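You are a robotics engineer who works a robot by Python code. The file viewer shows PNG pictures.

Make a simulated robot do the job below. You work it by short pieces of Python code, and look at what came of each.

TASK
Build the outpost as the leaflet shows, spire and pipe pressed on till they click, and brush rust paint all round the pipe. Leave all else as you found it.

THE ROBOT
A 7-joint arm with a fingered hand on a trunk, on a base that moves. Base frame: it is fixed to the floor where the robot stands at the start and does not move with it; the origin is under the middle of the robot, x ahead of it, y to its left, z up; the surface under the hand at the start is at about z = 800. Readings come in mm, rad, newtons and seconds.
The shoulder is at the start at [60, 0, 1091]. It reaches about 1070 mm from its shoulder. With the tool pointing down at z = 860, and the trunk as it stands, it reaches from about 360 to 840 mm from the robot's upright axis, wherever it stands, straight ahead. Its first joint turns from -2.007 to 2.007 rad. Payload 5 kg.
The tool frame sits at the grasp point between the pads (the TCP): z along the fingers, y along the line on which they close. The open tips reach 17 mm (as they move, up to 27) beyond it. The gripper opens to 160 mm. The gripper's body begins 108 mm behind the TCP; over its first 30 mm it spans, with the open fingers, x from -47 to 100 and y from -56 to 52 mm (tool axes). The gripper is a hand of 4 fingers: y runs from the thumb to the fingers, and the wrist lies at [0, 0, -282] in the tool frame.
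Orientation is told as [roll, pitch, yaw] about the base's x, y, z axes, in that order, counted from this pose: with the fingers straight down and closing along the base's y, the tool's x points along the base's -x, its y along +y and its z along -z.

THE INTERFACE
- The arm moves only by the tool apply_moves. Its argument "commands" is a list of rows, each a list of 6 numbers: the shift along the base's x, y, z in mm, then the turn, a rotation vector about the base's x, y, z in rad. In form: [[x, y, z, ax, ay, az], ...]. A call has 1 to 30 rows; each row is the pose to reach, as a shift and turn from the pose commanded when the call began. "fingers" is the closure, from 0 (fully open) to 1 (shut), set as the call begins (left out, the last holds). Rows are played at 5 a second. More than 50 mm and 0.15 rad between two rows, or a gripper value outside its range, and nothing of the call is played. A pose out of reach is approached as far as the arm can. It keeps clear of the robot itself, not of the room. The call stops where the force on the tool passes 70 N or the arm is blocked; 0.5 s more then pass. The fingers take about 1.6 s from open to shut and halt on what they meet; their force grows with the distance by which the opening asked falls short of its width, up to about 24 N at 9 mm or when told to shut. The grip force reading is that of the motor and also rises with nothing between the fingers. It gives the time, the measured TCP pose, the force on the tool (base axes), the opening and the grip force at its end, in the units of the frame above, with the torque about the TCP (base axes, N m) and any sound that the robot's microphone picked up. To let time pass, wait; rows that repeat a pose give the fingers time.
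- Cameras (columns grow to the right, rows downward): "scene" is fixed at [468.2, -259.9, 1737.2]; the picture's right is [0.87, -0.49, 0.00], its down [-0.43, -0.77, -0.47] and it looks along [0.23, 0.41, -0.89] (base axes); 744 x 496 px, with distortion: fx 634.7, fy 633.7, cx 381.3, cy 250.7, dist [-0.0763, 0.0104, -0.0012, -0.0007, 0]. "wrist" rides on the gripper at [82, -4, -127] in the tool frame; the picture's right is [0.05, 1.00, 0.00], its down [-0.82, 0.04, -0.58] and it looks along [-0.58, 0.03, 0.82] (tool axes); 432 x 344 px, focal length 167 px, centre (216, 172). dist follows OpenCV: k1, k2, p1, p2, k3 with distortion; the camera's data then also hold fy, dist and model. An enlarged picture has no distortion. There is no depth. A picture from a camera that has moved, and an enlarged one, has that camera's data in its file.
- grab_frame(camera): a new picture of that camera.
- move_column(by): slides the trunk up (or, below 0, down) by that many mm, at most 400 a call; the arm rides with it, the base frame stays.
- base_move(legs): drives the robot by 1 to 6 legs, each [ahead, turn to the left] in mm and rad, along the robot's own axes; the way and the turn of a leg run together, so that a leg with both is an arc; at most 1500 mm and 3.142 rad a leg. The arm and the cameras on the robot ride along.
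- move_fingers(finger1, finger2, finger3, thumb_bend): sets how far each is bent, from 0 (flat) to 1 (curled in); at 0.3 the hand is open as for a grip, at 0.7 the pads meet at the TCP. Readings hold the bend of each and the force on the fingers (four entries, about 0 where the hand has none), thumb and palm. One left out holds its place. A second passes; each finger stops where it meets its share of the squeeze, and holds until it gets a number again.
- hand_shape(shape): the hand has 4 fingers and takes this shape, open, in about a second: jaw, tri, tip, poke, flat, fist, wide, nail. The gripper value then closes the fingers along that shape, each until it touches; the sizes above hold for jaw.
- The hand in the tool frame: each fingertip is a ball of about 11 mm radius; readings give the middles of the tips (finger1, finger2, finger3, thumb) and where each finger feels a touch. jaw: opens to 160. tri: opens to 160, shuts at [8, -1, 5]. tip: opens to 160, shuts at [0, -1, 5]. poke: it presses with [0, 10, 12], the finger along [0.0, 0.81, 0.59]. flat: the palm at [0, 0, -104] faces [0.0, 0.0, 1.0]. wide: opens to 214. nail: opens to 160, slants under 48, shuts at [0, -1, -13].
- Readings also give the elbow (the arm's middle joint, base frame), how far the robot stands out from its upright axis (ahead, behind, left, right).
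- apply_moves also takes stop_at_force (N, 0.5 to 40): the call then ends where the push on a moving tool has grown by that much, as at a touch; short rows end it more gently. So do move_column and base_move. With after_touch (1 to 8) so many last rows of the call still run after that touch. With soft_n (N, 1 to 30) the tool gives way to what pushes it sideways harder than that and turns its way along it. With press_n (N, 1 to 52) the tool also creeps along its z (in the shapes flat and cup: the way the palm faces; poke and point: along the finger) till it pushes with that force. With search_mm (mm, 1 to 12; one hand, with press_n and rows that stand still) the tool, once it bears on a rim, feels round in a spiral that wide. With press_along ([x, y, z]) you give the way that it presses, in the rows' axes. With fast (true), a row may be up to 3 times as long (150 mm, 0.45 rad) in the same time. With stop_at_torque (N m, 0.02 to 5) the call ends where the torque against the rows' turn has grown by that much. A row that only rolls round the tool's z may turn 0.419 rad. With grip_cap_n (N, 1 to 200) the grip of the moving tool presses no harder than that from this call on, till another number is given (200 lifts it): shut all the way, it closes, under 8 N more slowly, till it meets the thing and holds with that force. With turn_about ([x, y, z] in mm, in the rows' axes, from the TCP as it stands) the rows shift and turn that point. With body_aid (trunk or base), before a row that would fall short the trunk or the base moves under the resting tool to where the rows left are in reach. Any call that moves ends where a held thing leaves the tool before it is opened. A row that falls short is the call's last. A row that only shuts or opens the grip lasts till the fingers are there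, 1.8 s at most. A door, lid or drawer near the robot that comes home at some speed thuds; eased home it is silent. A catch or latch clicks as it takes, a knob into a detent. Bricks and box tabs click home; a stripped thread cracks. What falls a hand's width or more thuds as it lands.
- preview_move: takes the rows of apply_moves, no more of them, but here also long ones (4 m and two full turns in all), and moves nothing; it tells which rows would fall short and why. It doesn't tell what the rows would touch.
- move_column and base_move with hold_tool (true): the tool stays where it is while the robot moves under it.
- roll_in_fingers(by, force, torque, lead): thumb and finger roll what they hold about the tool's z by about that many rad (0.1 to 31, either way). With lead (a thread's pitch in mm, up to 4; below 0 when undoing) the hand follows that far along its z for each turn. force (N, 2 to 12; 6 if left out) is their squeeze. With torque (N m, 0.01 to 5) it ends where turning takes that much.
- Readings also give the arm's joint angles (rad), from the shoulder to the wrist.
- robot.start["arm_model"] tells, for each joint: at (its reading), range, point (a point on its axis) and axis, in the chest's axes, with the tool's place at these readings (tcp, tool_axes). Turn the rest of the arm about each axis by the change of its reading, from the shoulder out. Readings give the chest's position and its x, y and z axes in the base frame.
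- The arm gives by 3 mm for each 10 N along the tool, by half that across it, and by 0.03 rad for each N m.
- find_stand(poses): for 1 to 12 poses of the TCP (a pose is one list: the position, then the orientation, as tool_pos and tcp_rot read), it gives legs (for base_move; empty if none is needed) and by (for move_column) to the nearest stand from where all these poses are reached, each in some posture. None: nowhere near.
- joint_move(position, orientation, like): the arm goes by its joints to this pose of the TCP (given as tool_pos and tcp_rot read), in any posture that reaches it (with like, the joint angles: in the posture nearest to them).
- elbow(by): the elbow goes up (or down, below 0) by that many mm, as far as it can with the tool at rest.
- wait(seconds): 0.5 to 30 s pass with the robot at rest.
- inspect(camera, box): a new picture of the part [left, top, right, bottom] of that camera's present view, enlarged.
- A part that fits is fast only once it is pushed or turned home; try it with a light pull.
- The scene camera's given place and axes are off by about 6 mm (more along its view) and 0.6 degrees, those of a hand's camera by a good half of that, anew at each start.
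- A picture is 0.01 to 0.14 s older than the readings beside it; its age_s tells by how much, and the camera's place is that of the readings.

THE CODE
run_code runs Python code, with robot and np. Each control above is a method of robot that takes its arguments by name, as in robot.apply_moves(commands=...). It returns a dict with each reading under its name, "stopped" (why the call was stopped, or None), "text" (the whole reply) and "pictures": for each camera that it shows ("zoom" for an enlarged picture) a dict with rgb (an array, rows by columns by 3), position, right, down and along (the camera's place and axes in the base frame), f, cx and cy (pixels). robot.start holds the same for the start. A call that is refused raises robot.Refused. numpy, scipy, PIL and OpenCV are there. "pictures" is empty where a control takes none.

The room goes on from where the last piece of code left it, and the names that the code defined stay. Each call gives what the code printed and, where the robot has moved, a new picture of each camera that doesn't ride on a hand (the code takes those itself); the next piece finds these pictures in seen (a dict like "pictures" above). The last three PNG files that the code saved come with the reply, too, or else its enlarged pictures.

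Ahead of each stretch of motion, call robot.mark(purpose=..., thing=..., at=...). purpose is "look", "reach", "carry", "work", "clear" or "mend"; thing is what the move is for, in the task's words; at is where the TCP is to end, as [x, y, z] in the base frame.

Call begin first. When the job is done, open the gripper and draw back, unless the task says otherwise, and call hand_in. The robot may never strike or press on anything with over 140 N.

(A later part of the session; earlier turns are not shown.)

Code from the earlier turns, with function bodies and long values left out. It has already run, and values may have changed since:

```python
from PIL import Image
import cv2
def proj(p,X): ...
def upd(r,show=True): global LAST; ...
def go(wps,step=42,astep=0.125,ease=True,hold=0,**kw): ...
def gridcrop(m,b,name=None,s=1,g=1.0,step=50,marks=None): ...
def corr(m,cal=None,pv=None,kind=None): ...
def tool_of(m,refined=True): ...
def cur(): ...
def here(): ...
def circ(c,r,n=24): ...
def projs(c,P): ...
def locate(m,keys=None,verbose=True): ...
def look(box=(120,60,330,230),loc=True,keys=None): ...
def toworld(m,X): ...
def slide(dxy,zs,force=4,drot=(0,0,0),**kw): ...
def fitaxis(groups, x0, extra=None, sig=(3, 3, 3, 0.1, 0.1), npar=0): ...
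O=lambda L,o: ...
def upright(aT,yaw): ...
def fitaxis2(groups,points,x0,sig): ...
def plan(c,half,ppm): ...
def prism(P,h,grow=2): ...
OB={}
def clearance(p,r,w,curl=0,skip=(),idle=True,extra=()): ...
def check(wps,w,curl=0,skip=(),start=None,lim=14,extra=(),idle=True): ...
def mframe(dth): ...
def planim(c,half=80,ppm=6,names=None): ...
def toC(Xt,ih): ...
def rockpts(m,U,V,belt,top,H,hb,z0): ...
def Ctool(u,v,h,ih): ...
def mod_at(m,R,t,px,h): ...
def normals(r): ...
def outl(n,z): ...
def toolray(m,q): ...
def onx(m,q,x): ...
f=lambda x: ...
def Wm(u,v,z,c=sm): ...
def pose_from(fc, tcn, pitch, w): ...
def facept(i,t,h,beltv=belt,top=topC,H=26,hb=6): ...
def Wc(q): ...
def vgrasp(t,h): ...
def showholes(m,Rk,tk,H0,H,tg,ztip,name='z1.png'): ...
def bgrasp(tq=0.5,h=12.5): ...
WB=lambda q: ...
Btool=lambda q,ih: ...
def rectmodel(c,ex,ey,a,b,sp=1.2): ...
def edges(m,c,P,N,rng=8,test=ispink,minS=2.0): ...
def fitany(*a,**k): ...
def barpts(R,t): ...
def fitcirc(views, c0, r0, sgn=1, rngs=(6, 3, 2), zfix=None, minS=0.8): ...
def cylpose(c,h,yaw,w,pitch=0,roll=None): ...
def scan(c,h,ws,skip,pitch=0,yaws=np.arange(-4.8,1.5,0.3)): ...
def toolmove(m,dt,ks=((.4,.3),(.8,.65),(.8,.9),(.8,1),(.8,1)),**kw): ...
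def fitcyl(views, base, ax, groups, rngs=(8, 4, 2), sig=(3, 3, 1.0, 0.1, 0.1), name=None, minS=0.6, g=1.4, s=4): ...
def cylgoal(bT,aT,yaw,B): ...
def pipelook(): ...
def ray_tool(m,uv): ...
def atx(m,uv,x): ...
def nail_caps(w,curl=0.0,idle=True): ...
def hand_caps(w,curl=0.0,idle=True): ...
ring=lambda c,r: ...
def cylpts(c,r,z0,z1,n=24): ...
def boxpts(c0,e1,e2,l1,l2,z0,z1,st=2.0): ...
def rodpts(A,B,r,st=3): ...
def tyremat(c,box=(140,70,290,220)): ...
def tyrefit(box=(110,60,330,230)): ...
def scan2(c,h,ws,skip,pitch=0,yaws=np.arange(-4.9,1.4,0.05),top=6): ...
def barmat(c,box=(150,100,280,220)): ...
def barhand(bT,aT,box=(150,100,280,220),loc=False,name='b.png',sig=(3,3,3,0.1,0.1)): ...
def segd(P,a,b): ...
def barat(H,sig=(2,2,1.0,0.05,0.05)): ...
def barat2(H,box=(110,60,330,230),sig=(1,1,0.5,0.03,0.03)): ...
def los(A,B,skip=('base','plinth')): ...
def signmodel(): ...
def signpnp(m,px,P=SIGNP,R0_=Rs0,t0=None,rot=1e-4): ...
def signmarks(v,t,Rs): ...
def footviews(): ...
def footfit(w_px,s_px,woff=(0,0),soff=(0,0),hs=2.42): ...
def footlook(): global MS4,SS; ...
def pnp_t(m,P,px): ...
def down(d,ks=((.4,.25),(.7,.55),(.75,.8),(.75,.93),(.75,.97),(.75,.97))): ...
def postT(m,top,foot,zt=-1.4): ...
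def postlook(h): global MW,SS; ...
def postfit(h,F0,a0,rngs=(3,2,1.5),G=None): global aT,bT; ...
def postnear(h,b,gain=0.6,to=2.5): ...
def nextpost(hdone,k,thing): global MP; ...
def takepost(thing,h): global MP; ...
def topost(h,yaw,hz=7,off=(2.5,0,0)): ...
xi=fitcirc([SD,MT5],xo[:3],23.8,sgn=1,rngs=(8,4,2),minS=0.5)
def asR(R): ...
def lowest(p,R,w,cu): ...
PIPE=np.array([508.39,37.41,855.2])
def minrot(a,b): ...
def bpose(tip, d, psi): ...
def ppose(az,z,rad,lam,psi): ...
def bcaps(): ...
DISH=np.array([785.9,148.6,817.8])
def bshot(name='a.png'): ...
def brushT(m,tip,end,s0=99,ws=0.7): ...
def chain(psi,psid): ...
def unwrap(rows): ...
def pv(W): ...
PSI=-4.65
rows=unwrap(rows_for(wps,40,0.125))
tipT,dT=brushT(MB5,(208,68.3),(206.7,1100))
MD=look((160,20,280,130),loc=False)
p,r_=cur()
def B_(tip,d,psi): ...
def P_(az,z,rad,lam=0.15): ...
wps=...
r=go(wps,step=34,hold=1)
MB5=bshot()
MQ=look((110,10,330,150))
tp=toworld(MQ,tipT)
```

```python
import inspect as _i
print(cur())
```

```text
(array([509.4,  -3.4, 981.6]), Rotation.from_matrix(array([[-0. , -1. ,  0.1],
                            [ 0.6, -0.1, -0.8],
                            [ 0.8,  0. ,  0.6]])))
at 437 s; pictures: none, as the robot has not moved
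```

```python
MB6=bshot('a.png')
MQ=look((110,10,330,150))
Image.fromarray(MQ['rgb']).save('b.png')
print(MQ['rgb'].shape, MQ.keys())
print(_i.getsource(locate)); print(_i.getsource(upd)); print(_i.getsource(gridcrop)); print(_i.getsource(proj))
```

```text
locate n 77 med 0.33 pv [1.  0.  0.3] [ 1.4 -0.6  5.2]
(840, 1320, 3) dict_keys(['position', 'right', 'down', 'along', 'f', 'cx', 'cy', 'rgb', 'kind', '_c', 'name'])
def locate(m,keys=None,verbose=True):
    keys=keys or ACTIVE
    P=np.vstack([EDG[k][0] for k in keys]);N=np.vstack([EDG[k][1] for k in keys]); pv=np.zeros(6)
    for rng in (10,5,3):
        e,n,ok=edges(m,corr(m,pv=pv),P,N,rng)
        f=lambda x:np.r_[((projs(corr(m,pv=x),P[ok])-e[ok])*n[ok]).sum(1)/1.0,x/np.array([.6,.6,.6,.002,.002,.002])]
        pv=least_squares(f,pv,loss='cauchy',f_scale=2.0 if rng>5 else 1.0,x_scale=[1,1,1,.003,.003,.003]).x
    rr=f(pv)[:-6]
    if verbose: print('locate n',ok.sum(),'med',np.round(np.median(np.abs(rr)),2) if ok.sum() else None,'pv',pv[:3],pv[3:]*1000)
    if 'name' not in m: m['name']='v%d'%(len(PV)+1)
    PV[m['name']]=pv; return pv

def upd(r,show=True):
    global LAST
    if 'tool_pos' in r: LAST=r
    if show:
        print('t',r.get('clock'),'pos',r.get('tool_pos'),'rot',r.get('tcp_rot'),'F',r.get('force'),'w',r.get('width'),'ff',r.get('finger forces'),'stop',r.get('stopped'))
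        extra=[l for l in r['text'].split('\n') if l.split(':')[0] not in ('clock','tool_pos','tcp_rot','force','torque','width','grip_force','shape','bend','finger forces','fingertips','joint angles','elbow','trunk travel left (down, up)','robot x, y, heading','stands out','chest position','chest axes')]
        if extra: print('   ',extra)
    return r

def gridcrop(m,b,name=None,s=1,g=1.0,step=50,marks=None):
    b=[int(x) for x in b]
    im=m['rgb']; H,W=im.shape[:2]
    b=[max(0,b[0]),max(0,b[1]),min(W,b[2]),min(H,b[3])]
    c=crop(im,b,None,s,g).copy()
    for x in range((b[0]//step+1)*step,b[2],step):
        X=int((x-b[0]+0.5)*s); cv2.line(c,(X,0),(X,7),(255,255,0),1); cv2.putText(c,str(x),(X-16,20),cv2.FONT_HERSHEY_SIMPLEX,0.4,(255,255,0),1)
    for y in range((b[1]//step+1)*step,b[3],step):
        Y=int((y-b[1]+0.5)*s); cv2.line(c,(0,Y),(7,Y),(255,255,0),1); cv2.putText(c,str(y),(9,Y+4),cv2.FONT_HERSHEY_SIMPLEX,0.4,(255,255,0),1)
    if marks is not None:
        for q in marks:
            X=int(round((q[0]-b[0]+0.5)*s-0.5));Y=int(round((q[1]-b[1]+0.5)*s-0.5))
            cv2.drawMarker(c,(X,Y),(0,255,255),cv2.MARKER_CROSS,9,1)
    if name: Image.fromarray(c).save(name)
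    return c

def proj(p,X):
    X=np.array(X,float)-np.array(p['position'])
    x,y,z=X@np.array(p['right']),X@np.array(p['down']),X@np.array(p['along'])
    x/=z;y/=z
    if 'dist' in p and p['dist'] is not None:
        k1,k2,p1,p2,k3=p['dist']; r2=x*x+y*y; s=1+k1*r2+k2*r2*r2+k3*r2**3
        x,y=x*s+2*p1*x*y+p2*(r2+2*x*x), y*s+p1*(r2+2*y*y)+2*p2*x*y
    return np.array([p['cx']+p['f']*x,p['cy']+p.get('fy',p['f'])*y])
at 437 s; pictures: a.png, b.png
```

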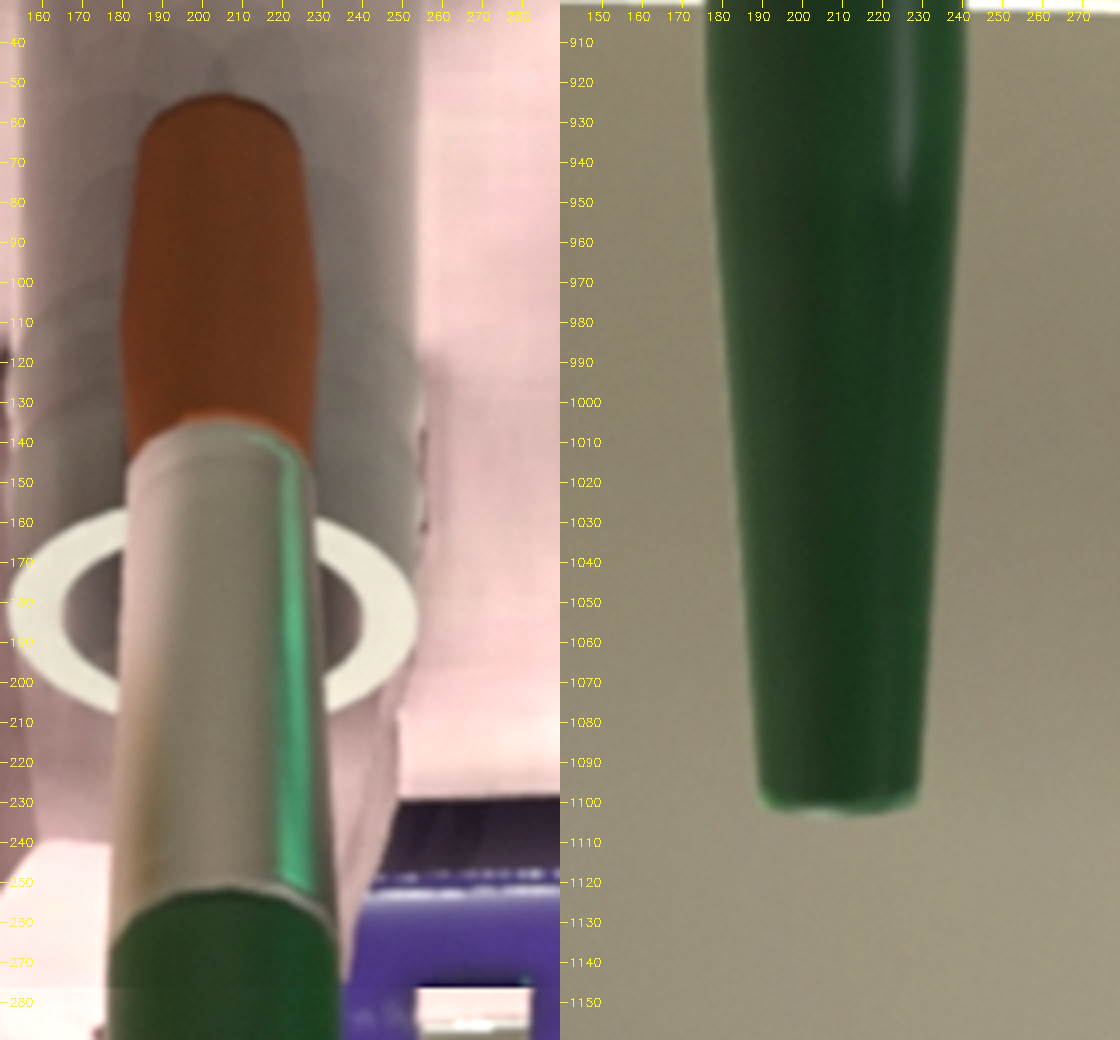

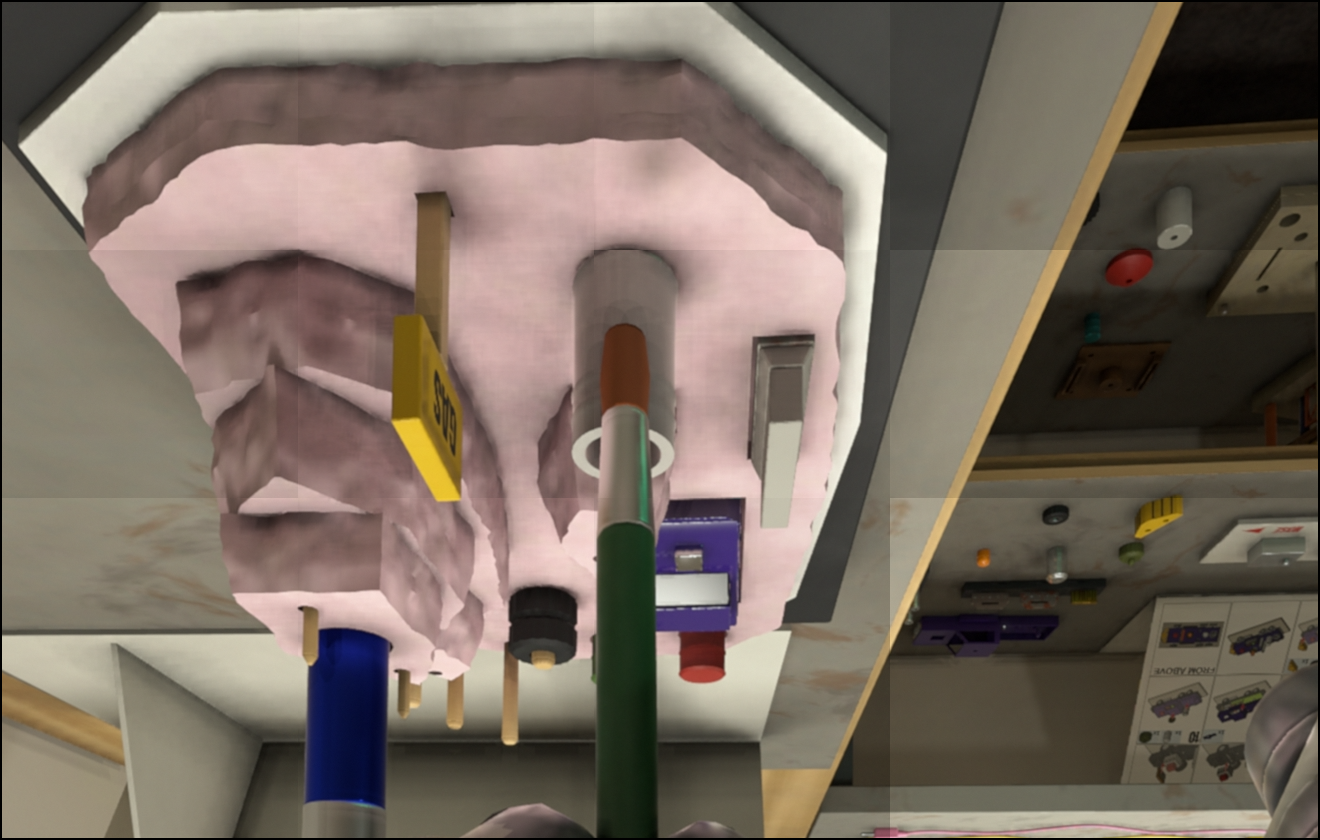

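```python
tipT,dT=brushT(MB6,(204.5,66.5),(209.3,1100))
W=[P_(-90,885,11.8),P_(-90,860.5,11.8),P_(-68,860.5,11.8),P_(-68,886,11.8),P_(-46,886,11.8)]
print(pv(W))
robot.mark(purpose='work',thing='rust paint on the pipe',at=[float(x) for x in W[-1][0]])
r=go(W,step=6,astep=0.04)
MQ=look((110,10,330,150))
Image.fromarray(MQ['rgb']).save('b.png')
gridcrop(MQ,(480,200,800,560),'a.png',3,1.2,20)
```

```text
tip [68.79, -4.54, 76.36] dir [0.6958, -0.0418, 0.7171] res [-0.19, 0.19, 0.58] s 99.4
every row is in reach
t 440.4 pos [528.8, 13.9, 988.0] rot [0.213, -0.879, 1.473] F [0.6, 0.1, 0.3] w 6.2 ff [0.0, 10.6, 0.0, 0.0, 10.5, 0.1] stop None
    ['touch: [-, [-0.3, 5.2, 4.7], -, [-0.3, -5.5, 3.5]]', "joints allow a turn about the tool's z of: [2.269, -6.109]"]
locate n 70 med 0.29 pv [ 2.  -0.1  0.2] [1.2 3.2 5.6]
at 440 s; pictures: scene, b.png, a.png
```

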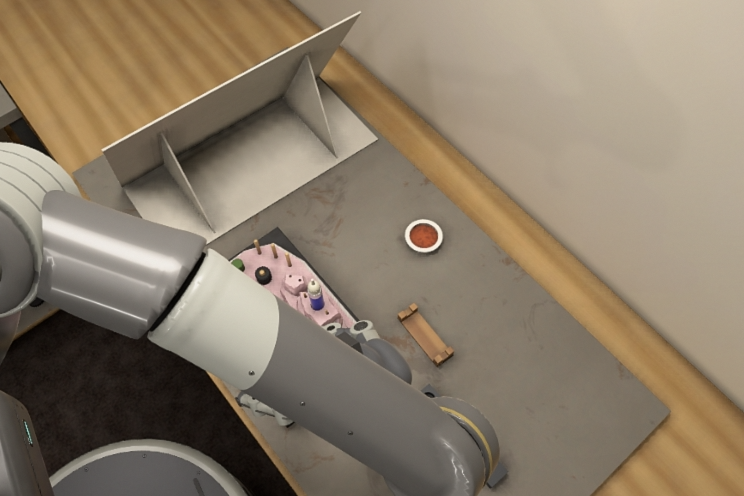

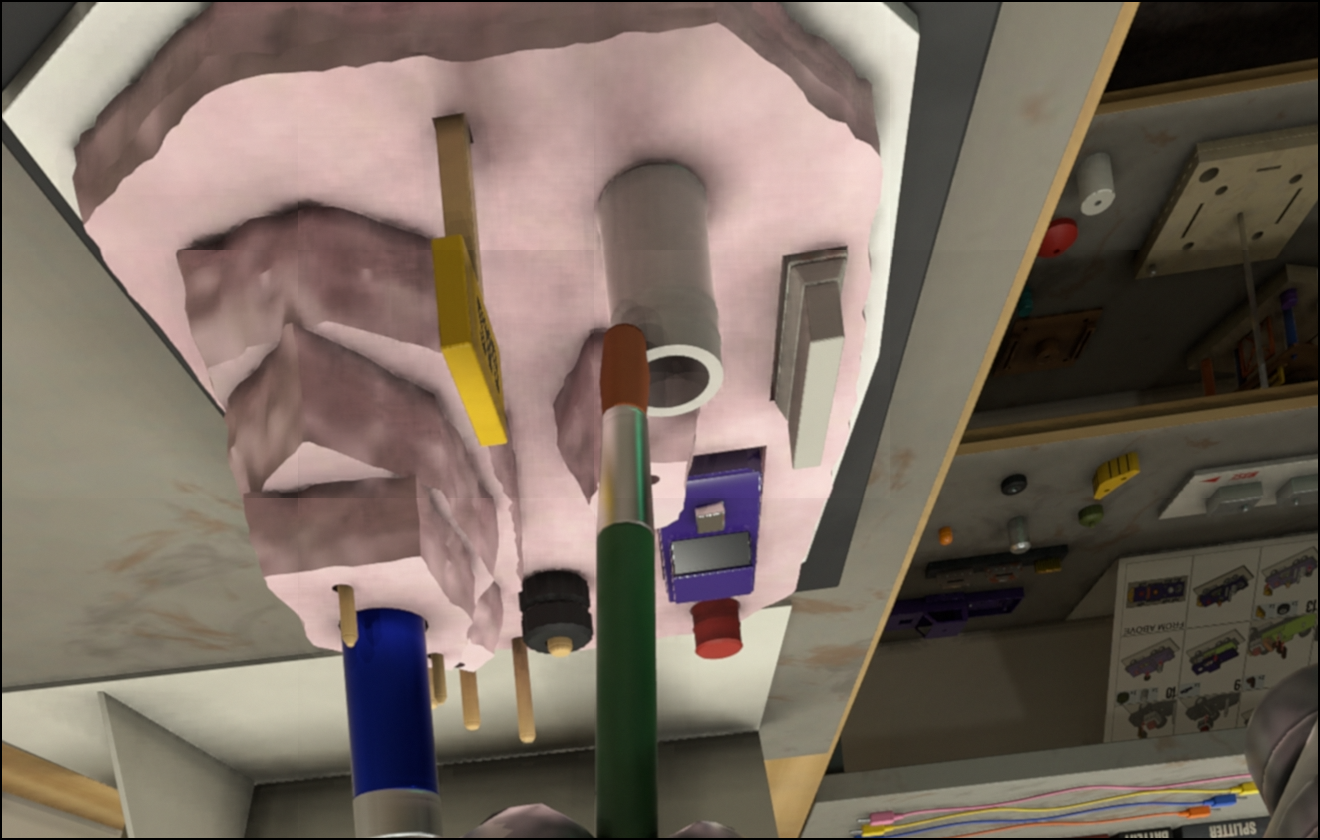

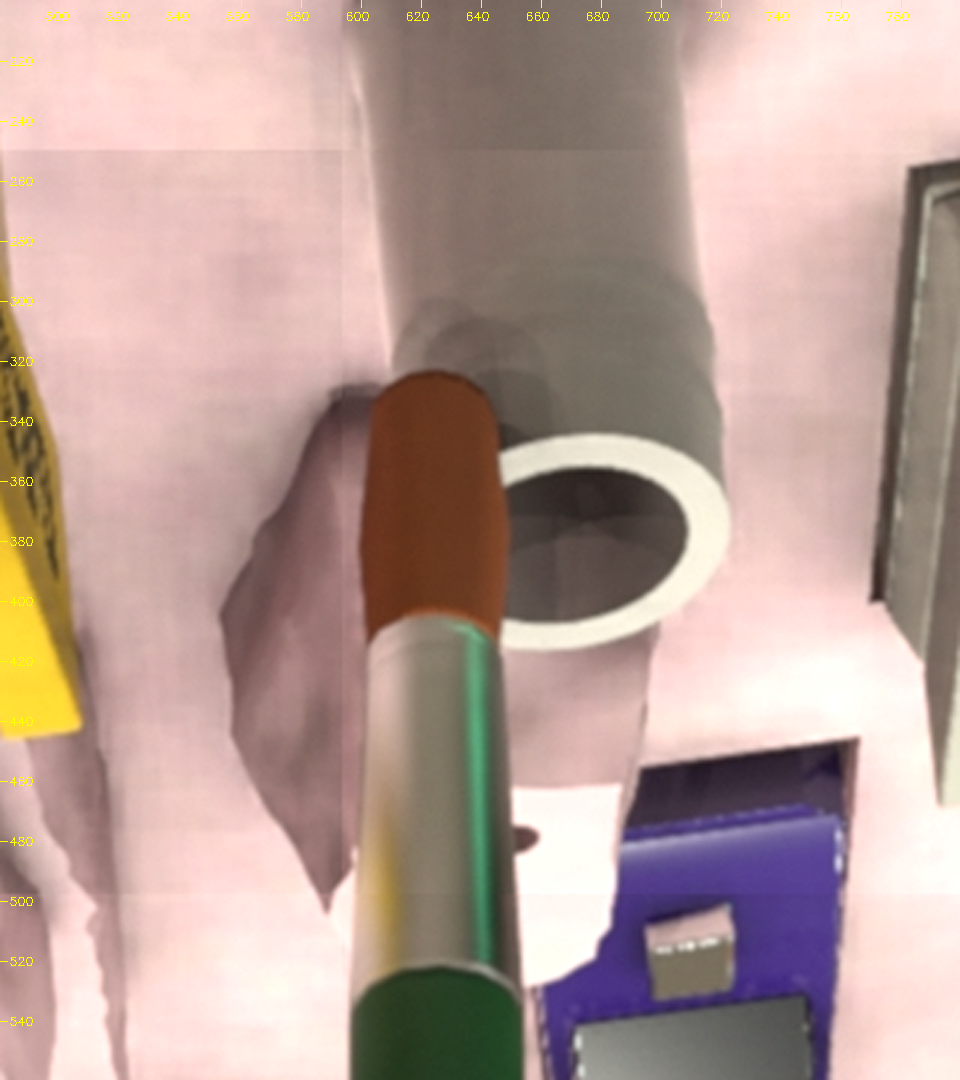

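```python
p,R=tool_of(MQ); tip=p+R@tipT; print('located',p,tip,tip-PIPE,np.linalg.norm((tip-PIPE)[:2]))
p,R=tool_of(MQ,False); tip=p+R@tipT; print('raw',p,tip,tip-PIPE,np.linalg.norm((tip-PIPE)[:2]))
print(P_(-46,886,11.8))
c=corr(MQ)
th=np.linspace(0,2*np.pi,24)
ring=[PIPE+[10*np.cos(t),10*np.sin(t),33.8] for t in th]+[PIPE+[10*np.cos(t),10*np.sin(t),0] for t in th]
p,R=tool_of(MQ)
gridcrop(MQ,(520,140,800,480),'a.png',3,1.2,20,marks=list(projs(c,np.array(ring)))+[proj(c,p+R@tipT)])
MB7=bshot('c.png')
```

```text
located [527.9  12.8 988.1] [517.4  28.2 886.9] [ 9.  -9.2 31.7] 12.860542325141399
raw [526.8  13.  987.7] [516.7  28.3 886.5] [ 8.3 -9.1 31.3] 12.329851752959684
(array([527.2,  14.1, 987.2]), Rotation.from_matrix(array([[ 0.1, -1. ,  0.1],
                            [ 0.6, -0.1, -0.8],
                            [ 0.8,  0.1,  0.6]])))
at 440 s; pictures: a.png, c.png
```

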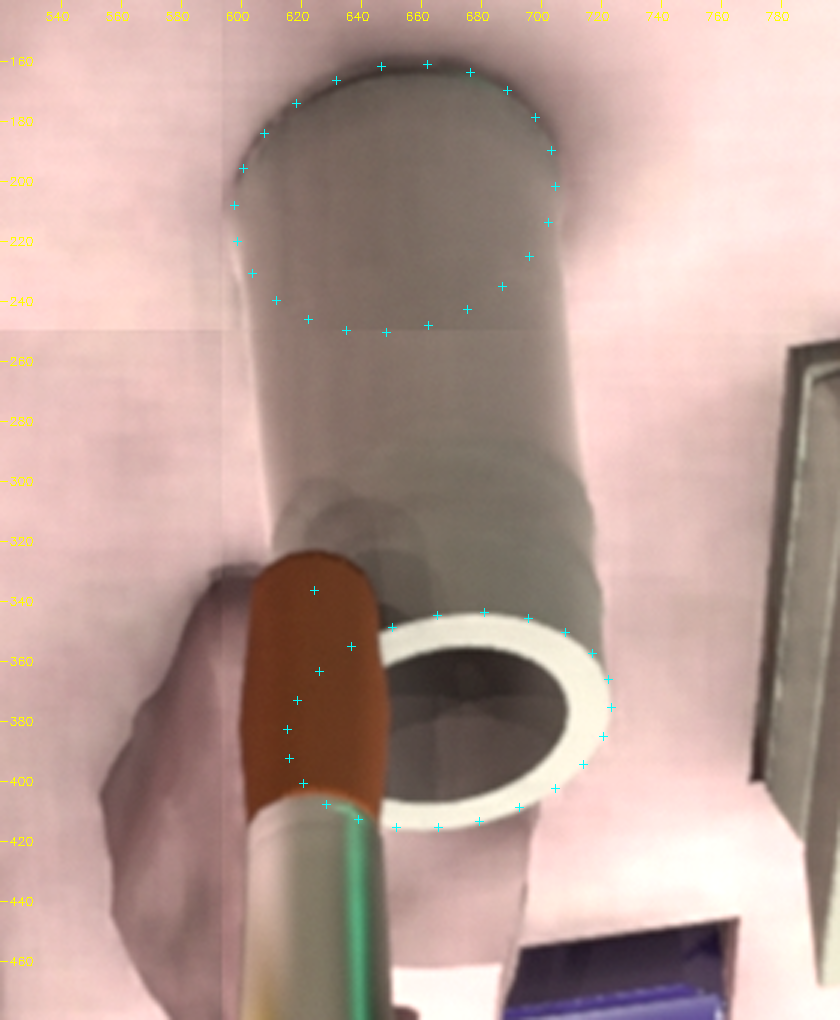

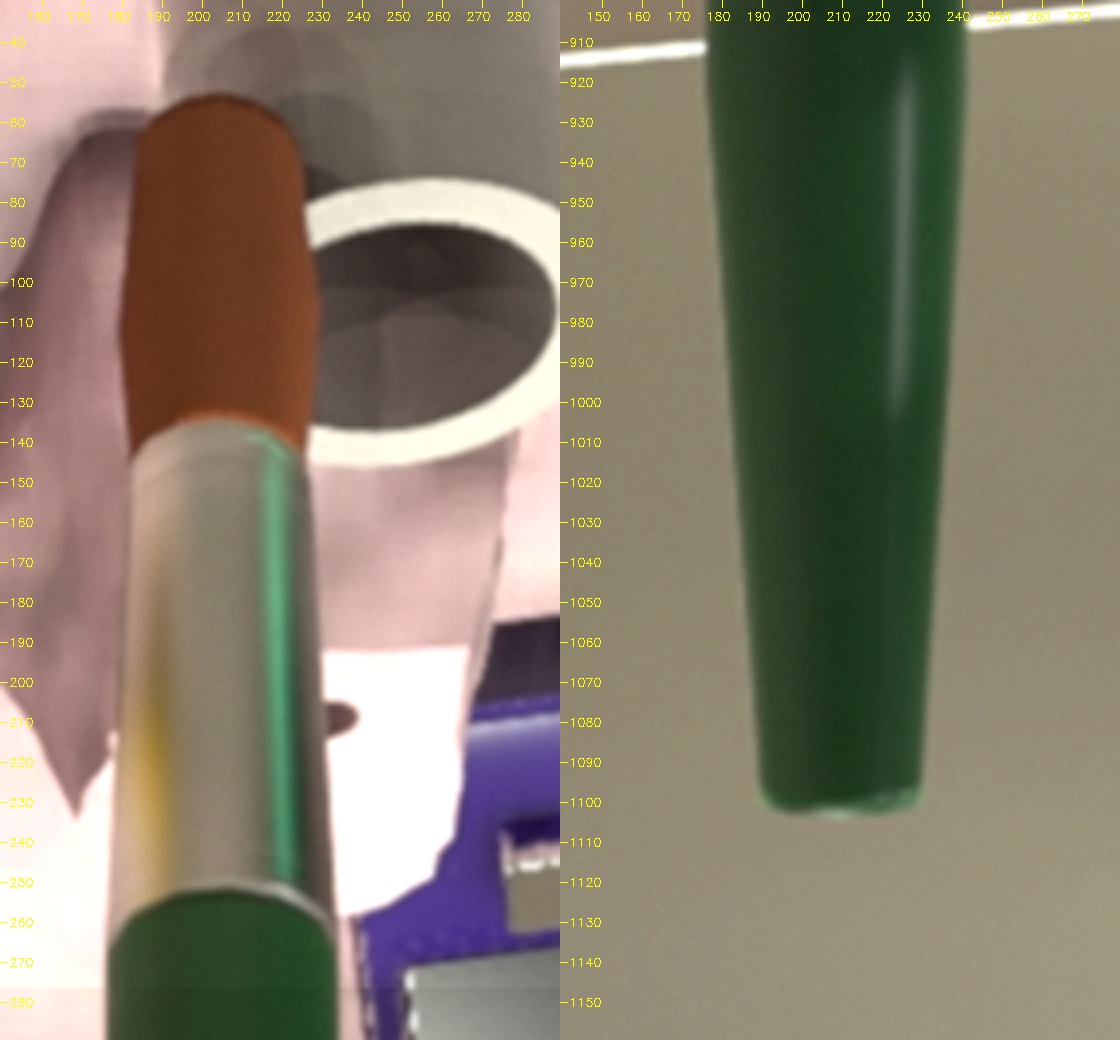

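```python
for k,v in OB.items():
    try: print(k, np.round(np.min(v,0),1), np.round(np.max(v,0),1), len(v))
    except Exception as e: print(k,type(v),v)
```

```text
tower [559.8  77.2 911. ] [578.6  96.  990.5] 248
slab [531.8  37.8 855. ] [596.1 166.3 875.5] 936
rockD [541.   41.7 875.2] [592.5 121.2 895.5] 728
rockA [546.2  54.4 895.1] [589.  117.6 911.8] 648
dowels [557.2  66.3 911. ] [575.5 107.2 923. ] 40
tpost [518.9 184.2 855. ] [526.9 192.2 879. ] 96
car [455.8 114.5 855. ] [498.1 188.3 870.4] 306
base [432.9  -5.4 836. ] [626.3 256.6 855.2] 1950
plinth [406.4 -25.  813. ] [631.4 274.2 836.2] 1824
sign [539.2   8.6 855. ] [548.5  34.6 902.5] 448
rack [ 631.  -236.7  813. ] [690.8 -69.9 829. ] 720
pipe [498.4  27.4 855.2] [518.4  47.4 889. ] 120
tyre1 [511.4 177.1 855.2] [534.  199.7 864.3] 144
tyre2 [511.2 176.9 864.3] [534.2 199.9 873.5] 144
dish [753.4 115.6 813. ] [817.4 179.6 826. ] 180
rockB [541.  128.  875.3] [575.2 163.2 895.3] 400
barrier [459.7  47.4 855. ] [479.6  94.2 874.1] 182
brush [685.9 -85.2 826.6] [712.3  84.7 836.4] 684
panel [372. 374. 813.] [ 819.  551. 1050.] 1350
gussets [480. 327. 816.] [737. 446. 992.] 80
wall [ 852.8 -500.   813. ] [1074.4  685.  1293. ] 2640
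rockC [490.7  67.9 855.2] [526.3 120.8 881.2] 400
rest [678.9 -51.3 813. ] [719.2  51.2 831. ] 1960
green [486.8 214.9 855. ] [504.8 232.9 871.5] 192
red [454.2 204.8 855. ] [472.2 222.8 871.2] 192
h3 [564.1 187.7 855. ] [570.1 193.4 893.5] 150
h2 [551.5 211.8 855. ] [557.5 217.5 893.5] 150
h1 [531.7 230.4 855. ] [537.7 236.1 893.5] 150
at 440 s; pictures: none, as the robot has not moved
```

```python
for az in range(-90,271,20):
    s=''
    for lam in (0.15,0.22,0.3,0.4):
        best=(1e9,)
        for z in (860,874,887):
            p,r=P_(az,z,9.5,lam)
            c=clearance(p,r,6,1.65,('brush','pipe','base'),True,bcaps())
            k=min(c,key=lambda n:c[n][0])
            if c[k][0]<best[0]: best=(c[k][0],k,c[k][1])
        s+=' | %.2f %5.1f %-7s %-8s'%(lam,*best)
    print('%4d'%az,s)
```

```text
-90  | 0.15  23.5 plinth  bristle  | 0.22  23.4 plinth  bristle  | 0.30  23.3 plinth  bristle  | 0.40  23.2 plinth  bristle 
 -70  | 0.15  22.0 sign    handle   | 0.22  21.5 sign    handle   | 0.30  20.9 sign    handle   | 0.40  20.1 sign    handle  
 -50  | 0.15  16.8 sign    handle   | 0.22  15.2 sign    handle   | 0.30  13.3 sign    handle   | 0.40  10.8 sign    handle  
 -30  | 0.15  12.4 sign    handle   | 0.22  10.0 sign    handle   | 0.30   7.1 sign    handle   | 0.40   3.4 sign    handle  
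 -10  | 0.15  10.0 sign    handle   | 0.22   6.8 sign    handle   | 0.30   3.2 sign    handle   | 0.40  -1.3 sign    handle  
  10  | 0.15  11.3 sign    handle   | 0.22   8.8 sign    handle   | 0.30   6.2 sign    handle   | 0.40   4.2 sign    handle  
  30  | 0.15  15.6 sign    handle   | 0.22  14.4 sign    handle   | 0.30  11.0 tower   thtip    | 0.40   4.6 tower   thtip   
  50  | 0.15  18.4 rockC   bristle  | 0.22  13.8 tower   thtip    | 0.30   6.0 tower   thtip    | 0.40  -3.4 tower   thtip   
  70  | 0.15  16.6 rockC   bristle  | 0.22  14.3 tower   thmid    | 0.30   5.5 tower   thmid    | 0.40  -5.7 tower   thmid   
  90  | 0.15  16.0 rockC   bristle  | 0.22  15.3 rockC   bristle  | 0.30  11.9 tower   thmid    | 0.40   3.2 tower   thmid   
 110  | 0.15  16.8 rockC   bristle  | 0.22  16.2 rockC   bristle  | 0.30  15.3 rockC   bristle  | 0.40  14.0 rockC   bristle 
 130  | 0.15  18.7 rockC   bristle  | 0.22  18.3 rockC   bristle  | 0.30  17.5 barrier ferrule  | 0.40  16.2 barrier ferrule 
 150  | 0.15  17.5 barrier ferrule  | 0.22  16.2 barrier ferrule  | 0.30  14.6 barrier ferrule  | 0.40  12.6 barrier ferrule 
 170  | 0.15  17.6 barrier ferrule  | 0.22  16.2 barrier ferrule  | 0.30  14.7 barrier ferrule  | 0.40  12.7 barrier ferrule 
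 190  | 0.15  19.8 barrier ferrule  | 0.22  18.8 barrier ferrule  | 0.30  17.7 barrier ferrule  | 0.40  16.5 barrier ferrule 
 210  | 0.15  23.0 barrier bristle  | 0.22  22.9 barrier bristle  | 0.30  22.5 barrier ferrule  | 0.40  22.0 barrier ferrule 
 230  | 0.15  23.6 plinth  bristle  | 0.22  23.6 plinth  bristle  | 0.30  23.5 plinth  bristle  | 0.40  23.3 plinth  bristle 
 250  | 0.15  23.6 plinth  bristle  | 0.22  23.5 plinth  bristle  | 0.30  23.4 plinth  bristle  | 0.40  23.2 plinth  bristle 
 270  | 0.15  23.5 plinth  bristle  | 0.22  23.4 plinth  bristle  | 0.30  23.3 plinth  bristle  | 0.40  23.2 plinth  bristle
at 440 s; pictures: none, as the robot has not moved
```

```python
W=[P_(-46,884,9.7,0.22),P_(-46,862,9.7,0.22)]
robot.mark(purpose='work',thing='rust paint on the pipe',at=[float(x) for x in W[-1][0]])
r=go(W,step=5,astep=0.04)
def rep(m):
    p,R=tool_of(m); tip=p+R@tipT; d=tip-PIPE; print('tip rel',d,'rad %.1f az %.0f z %.1f'%(np.linalg.norm(d[:2]),np.degrees(np.arctan2(d[1],d[0])),tip[2]))
MQ=look((110,10,330,150)); rep(MQ)
gridcrop(MQ,(480,200,800,600),'a.png',3,1.2,20)
MB8=bshot('c.png')
```

```text
t 442.2 pos [532.3, 12.3, 960.8] rot [0.304, -0.91, 1.412] F [-0.2, -0.4, 0.7] w 6.2 ff [0.0, 10.3, 0.0, 0.0, 10.5, 0.1] stop None
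    ['touch: [-, [-0.1, 5.1, 5.1], -, [0.0, -5.0, 3.7]]', "joints allow a turn about the tool's z of: [2.269, -6.109]"]
locate n 71 med 0.41 pv [ 0.2 -1.  -0.1] [-1.   0.5  1. ]
tip rel [ 7.8 -7.3  7.4] rad 10.7 az -43 z 862.6
at 442 s; pictures: scene, a.png, c.png
```

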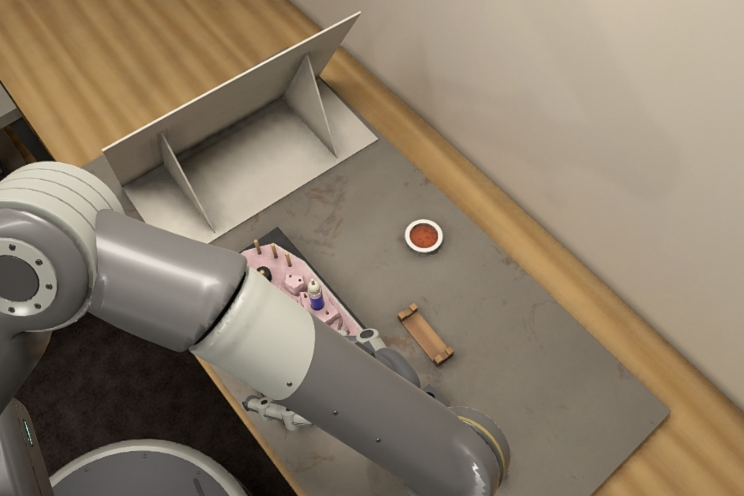

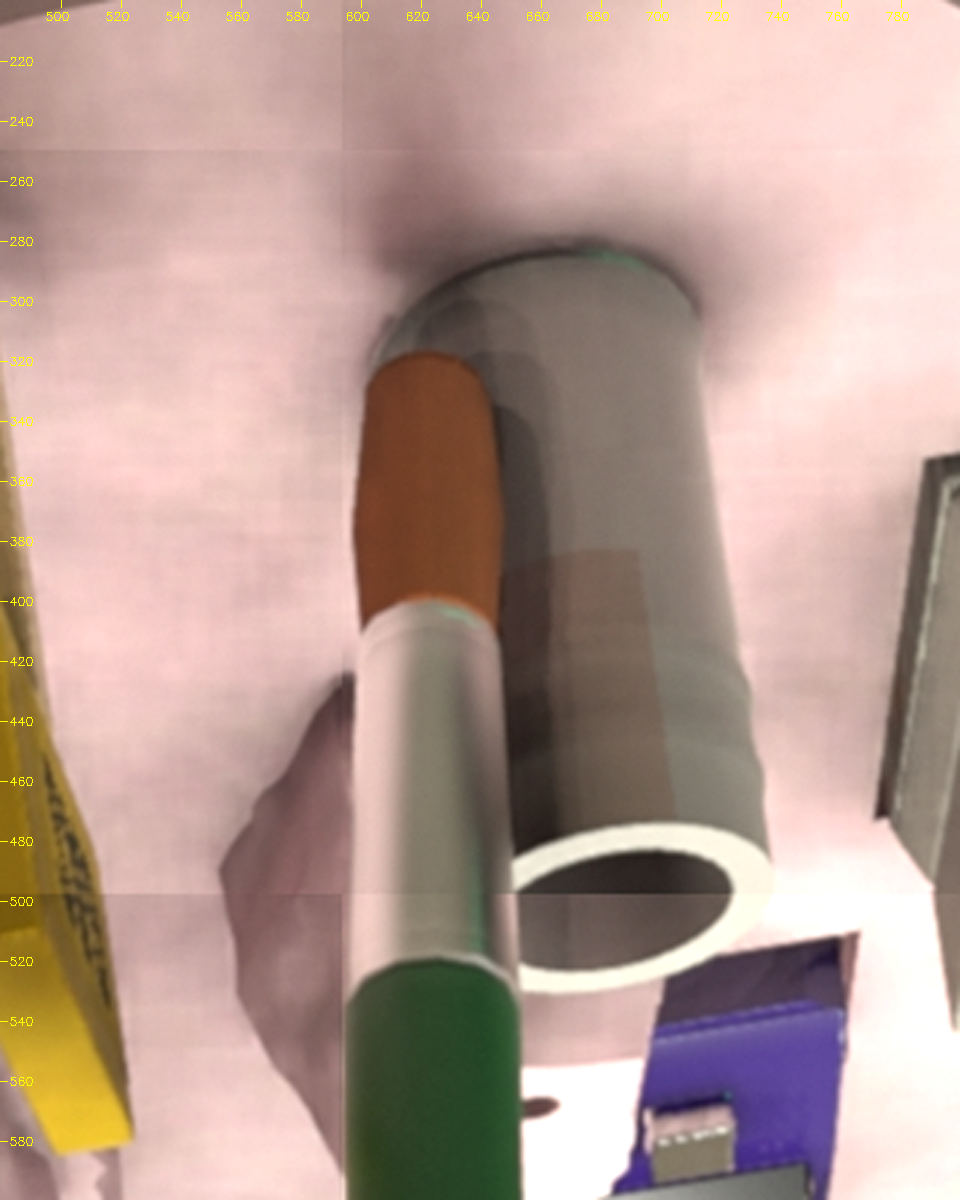

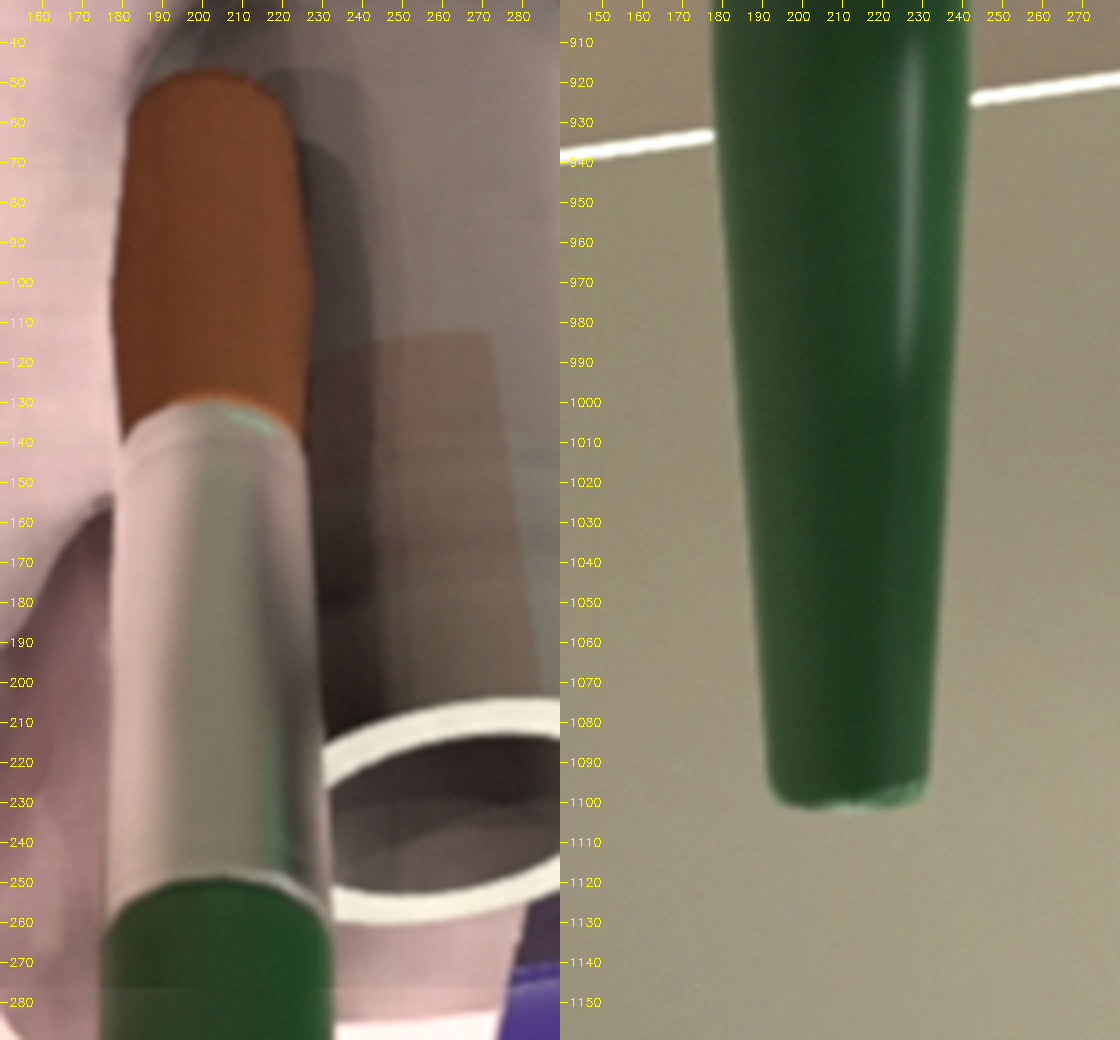

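```python
def unroll(m,name='a.png',r=10.0,s=3):
    c=corr(m); cp=c['position']; a0=np.degrees(np.arctan2(*(cp-PIPE)[[1,0]]))
    azs=np.arange(round(a0/15)*15-90,round(a0/15)*15+90.1,0.5); zs=np.arange(891,853,-0.125)
    A,Z=np.meshgrid(np.radians(azs),zs)
    X=np.stack([PIPE[0]+r*np.cos(A),PIPE[1]+r*np.sin(A),Z],-1).reshape(-1,3)
    uv=projs(c,X).reshape(A.shape+(2,)).astype(np.float32)
    im=cv2.remap(m['rgb'],uv[...,0],uv[...,1],cv2.INTER_CUBIC).astype(float)
    red=(im[...,0]-im[...,1])/(im[...,0]+im[...,1]+1)
    g=np.clip((cv2.GaussianBlur(red,(0,0),1.5)+0.02)/0.35*255,0,255).astype(np.uint8)
    out=np.vstack([np.clip(im*1.3,0,255).astype(np.uint8),cv2.applyColorMap(g,cv2.COLORMAP_TURBO)[...,::-1]])
    out=cv2.resize(out,None,fx=s,fy=s*0.6,interpolation=cv2.INTER_LINEAR).copy(); H=out.shape[0]//2
    for a in azs[::30]:
        x=int((a-azs[0])*2*s); cv2.line(out,(x,0),(x,8),(255,255,0),1); cv2.putText(out,'%d'%a,(x-12,22),cv2.FONT_HERSHEY_SIMPLEX,0.45,(255,255,0),1)
        cv2.line(out,(x,H),(x,H+8),(255,255,255),1)
    for z in range(855,891,5):
        for o in (0,H):
            y=int((891-z)*8*s*0.6)+o; cv2.line(out,(0,y),(8,y),(255,255,0),1); cv2.putText(out,'%d'%z,(10,y+4),cv2.FONT_HERSHEY_SIMPLEX,0.45,(255,255,0),1)
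    if name: Image.fromarray(out).save(name)
    return azs,zs,im,red
_=unroll(MQ)
t2,d2=brushT(MB8,(202.5,60.5),(212,1099))
p,R=tool_of(MQ); print(p+R@t2-PIPE, R@d2)
```

```text
tip [69.69, -4.92, 75.38] dir [0.7051, -0.0465, 0.7076] res [-0.17, 0.18, 0.5] s 99.3
[ 8.3 -8.6  7.2] [-0.1  0.1 -1. ]
at 442 s; pictures: a.png
```

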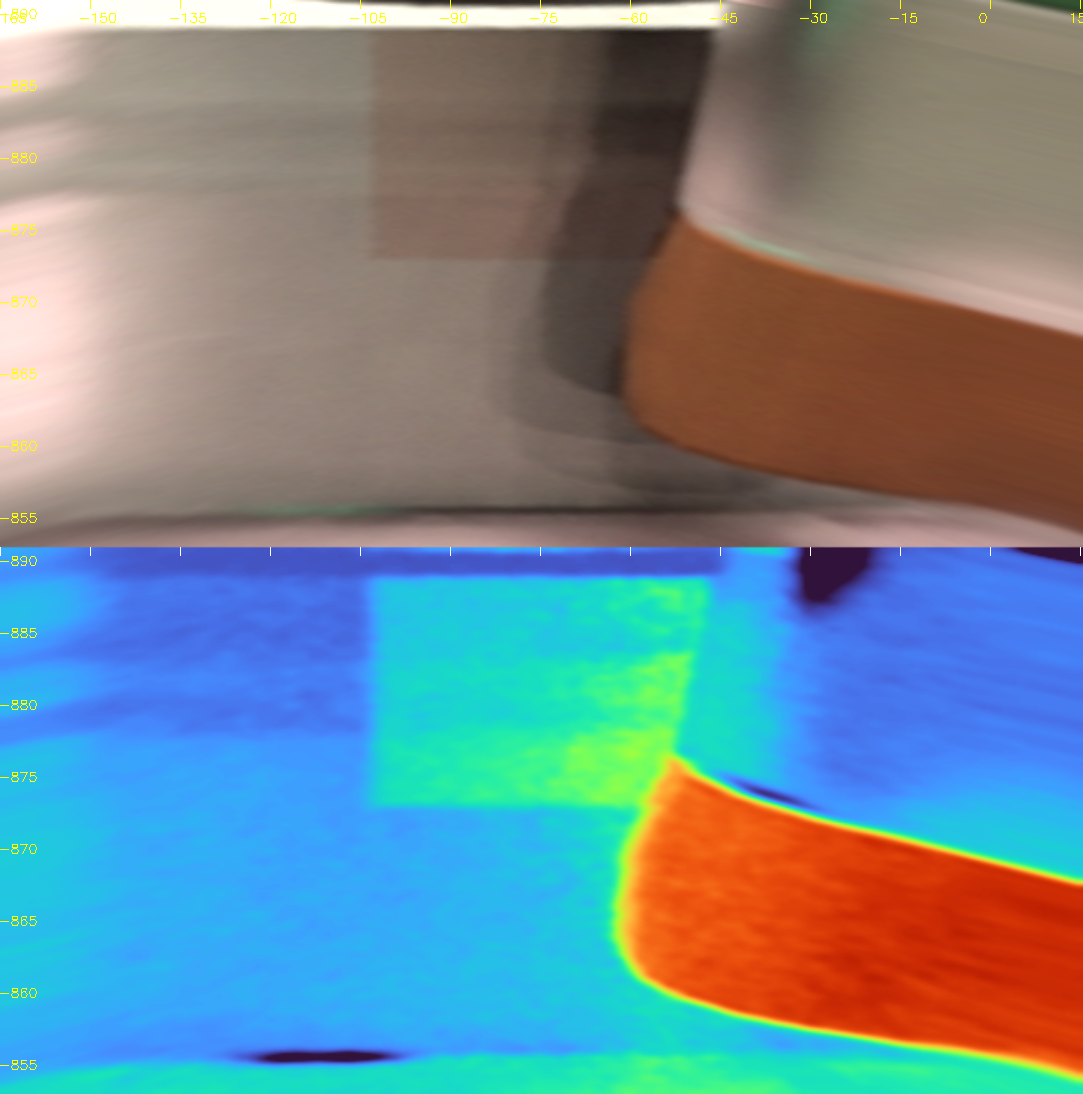

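```python
def lamf(az): return 0.22-0.06*np.exp(-(((az+10+180)%360-180)/35.)**2)
def sweep(path,**kw):
    # path: list of (az,z,rad); one row each
    p0,r0=cur(); rows=[]
    for az,z,rad in path:
        p,r=P_(az,z,rad,lamf(az)); rows.append([float(x) for x in np.r_[p-p0,(r*r0.inv()).as_rotvec()]])
    assert len(rows)<=30
    d=np.diff(np.vstack([np.zeros(6),rows]),axis=0); print('max step %.1f %.3f'%(np.linalg.norm(d[:,:3],axis=1).max(),np.linalg.norm(d[:,3:],axis=1).max()))
    robot.mark(purpose='work',thing='rust paint on the pipe',at=[float(x) for x in p])
    return upd(robot.apply_moves(commands=rows,**kw))
def pcol(m,az,z,r=10.):
    c=corr(m); A,Z=np.meshgrid(np.radians(np.linspace(az-3,az+3,7)),np.linspace(z-1.5,z+1.5,7))
    X=np.stack([PIPE[0]+r*np.cos(A),PIPE[1]+r*np.sin(A),Z],-1).reshape(-1,3); uv=np.round(projs(c,X)).astype(int)
    return m['rgb'][uv[:,1],uv[:,0]].mean(0)
for az,z in((-108,885),(-98,885),(-108,875),(-98,875),(-98,870),(-45,868)): print(az,z,pcol(MQ,az,z))
MQ1=MQ
azs=-46+np.r_[10,np.arange(28,351,19),360]
r=sweep([(a,860.5,8.7) for a in azs])
MQ=look((110,10,330,150)); rep(MQ)
_=unroll(MQ,'b.png')
gridcrop(MQ,(480,200,800,600),'a.png',3,1.2,20)
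MB9=bshot('c.png')
```

```text
-108 885 [107.3 102.   91.6]
-98 885 [98.7 85.  74. ]
-108 875 [108.4  97.8  89.3]
-98 875 [102.   84.1  74.5]
-98 870 [110.1  98.1  89.5]
-45 868 [100.3  58.4  35.7]
max step 14.6 0.102
t 446.5 pos [528.8, 12.8, 961.2] rot [0.286, -0.909, 1.418] F [-0.2, 0.3, -0.5] w 5.7 ff [0.0, 10.6, 0.0, 0.0, 10.8, 0.0] stop None
    ['touch: [-, [0.5, 5.5, 5.1], -, [-0.2, -4.9, 5.1]]', "joints allow a turn about the tool's z of: [2.269, -6.109]"]
locate n 75 med 0.39 pv [1.4 1.1 0.1] [-1.3 -0.2  1.8]
tip rel [ 5.5 -8.   6.5] rad 9.7 az -56 z 861.7
at 446 s; pictures: scene, b.png, a.png, c.png
```

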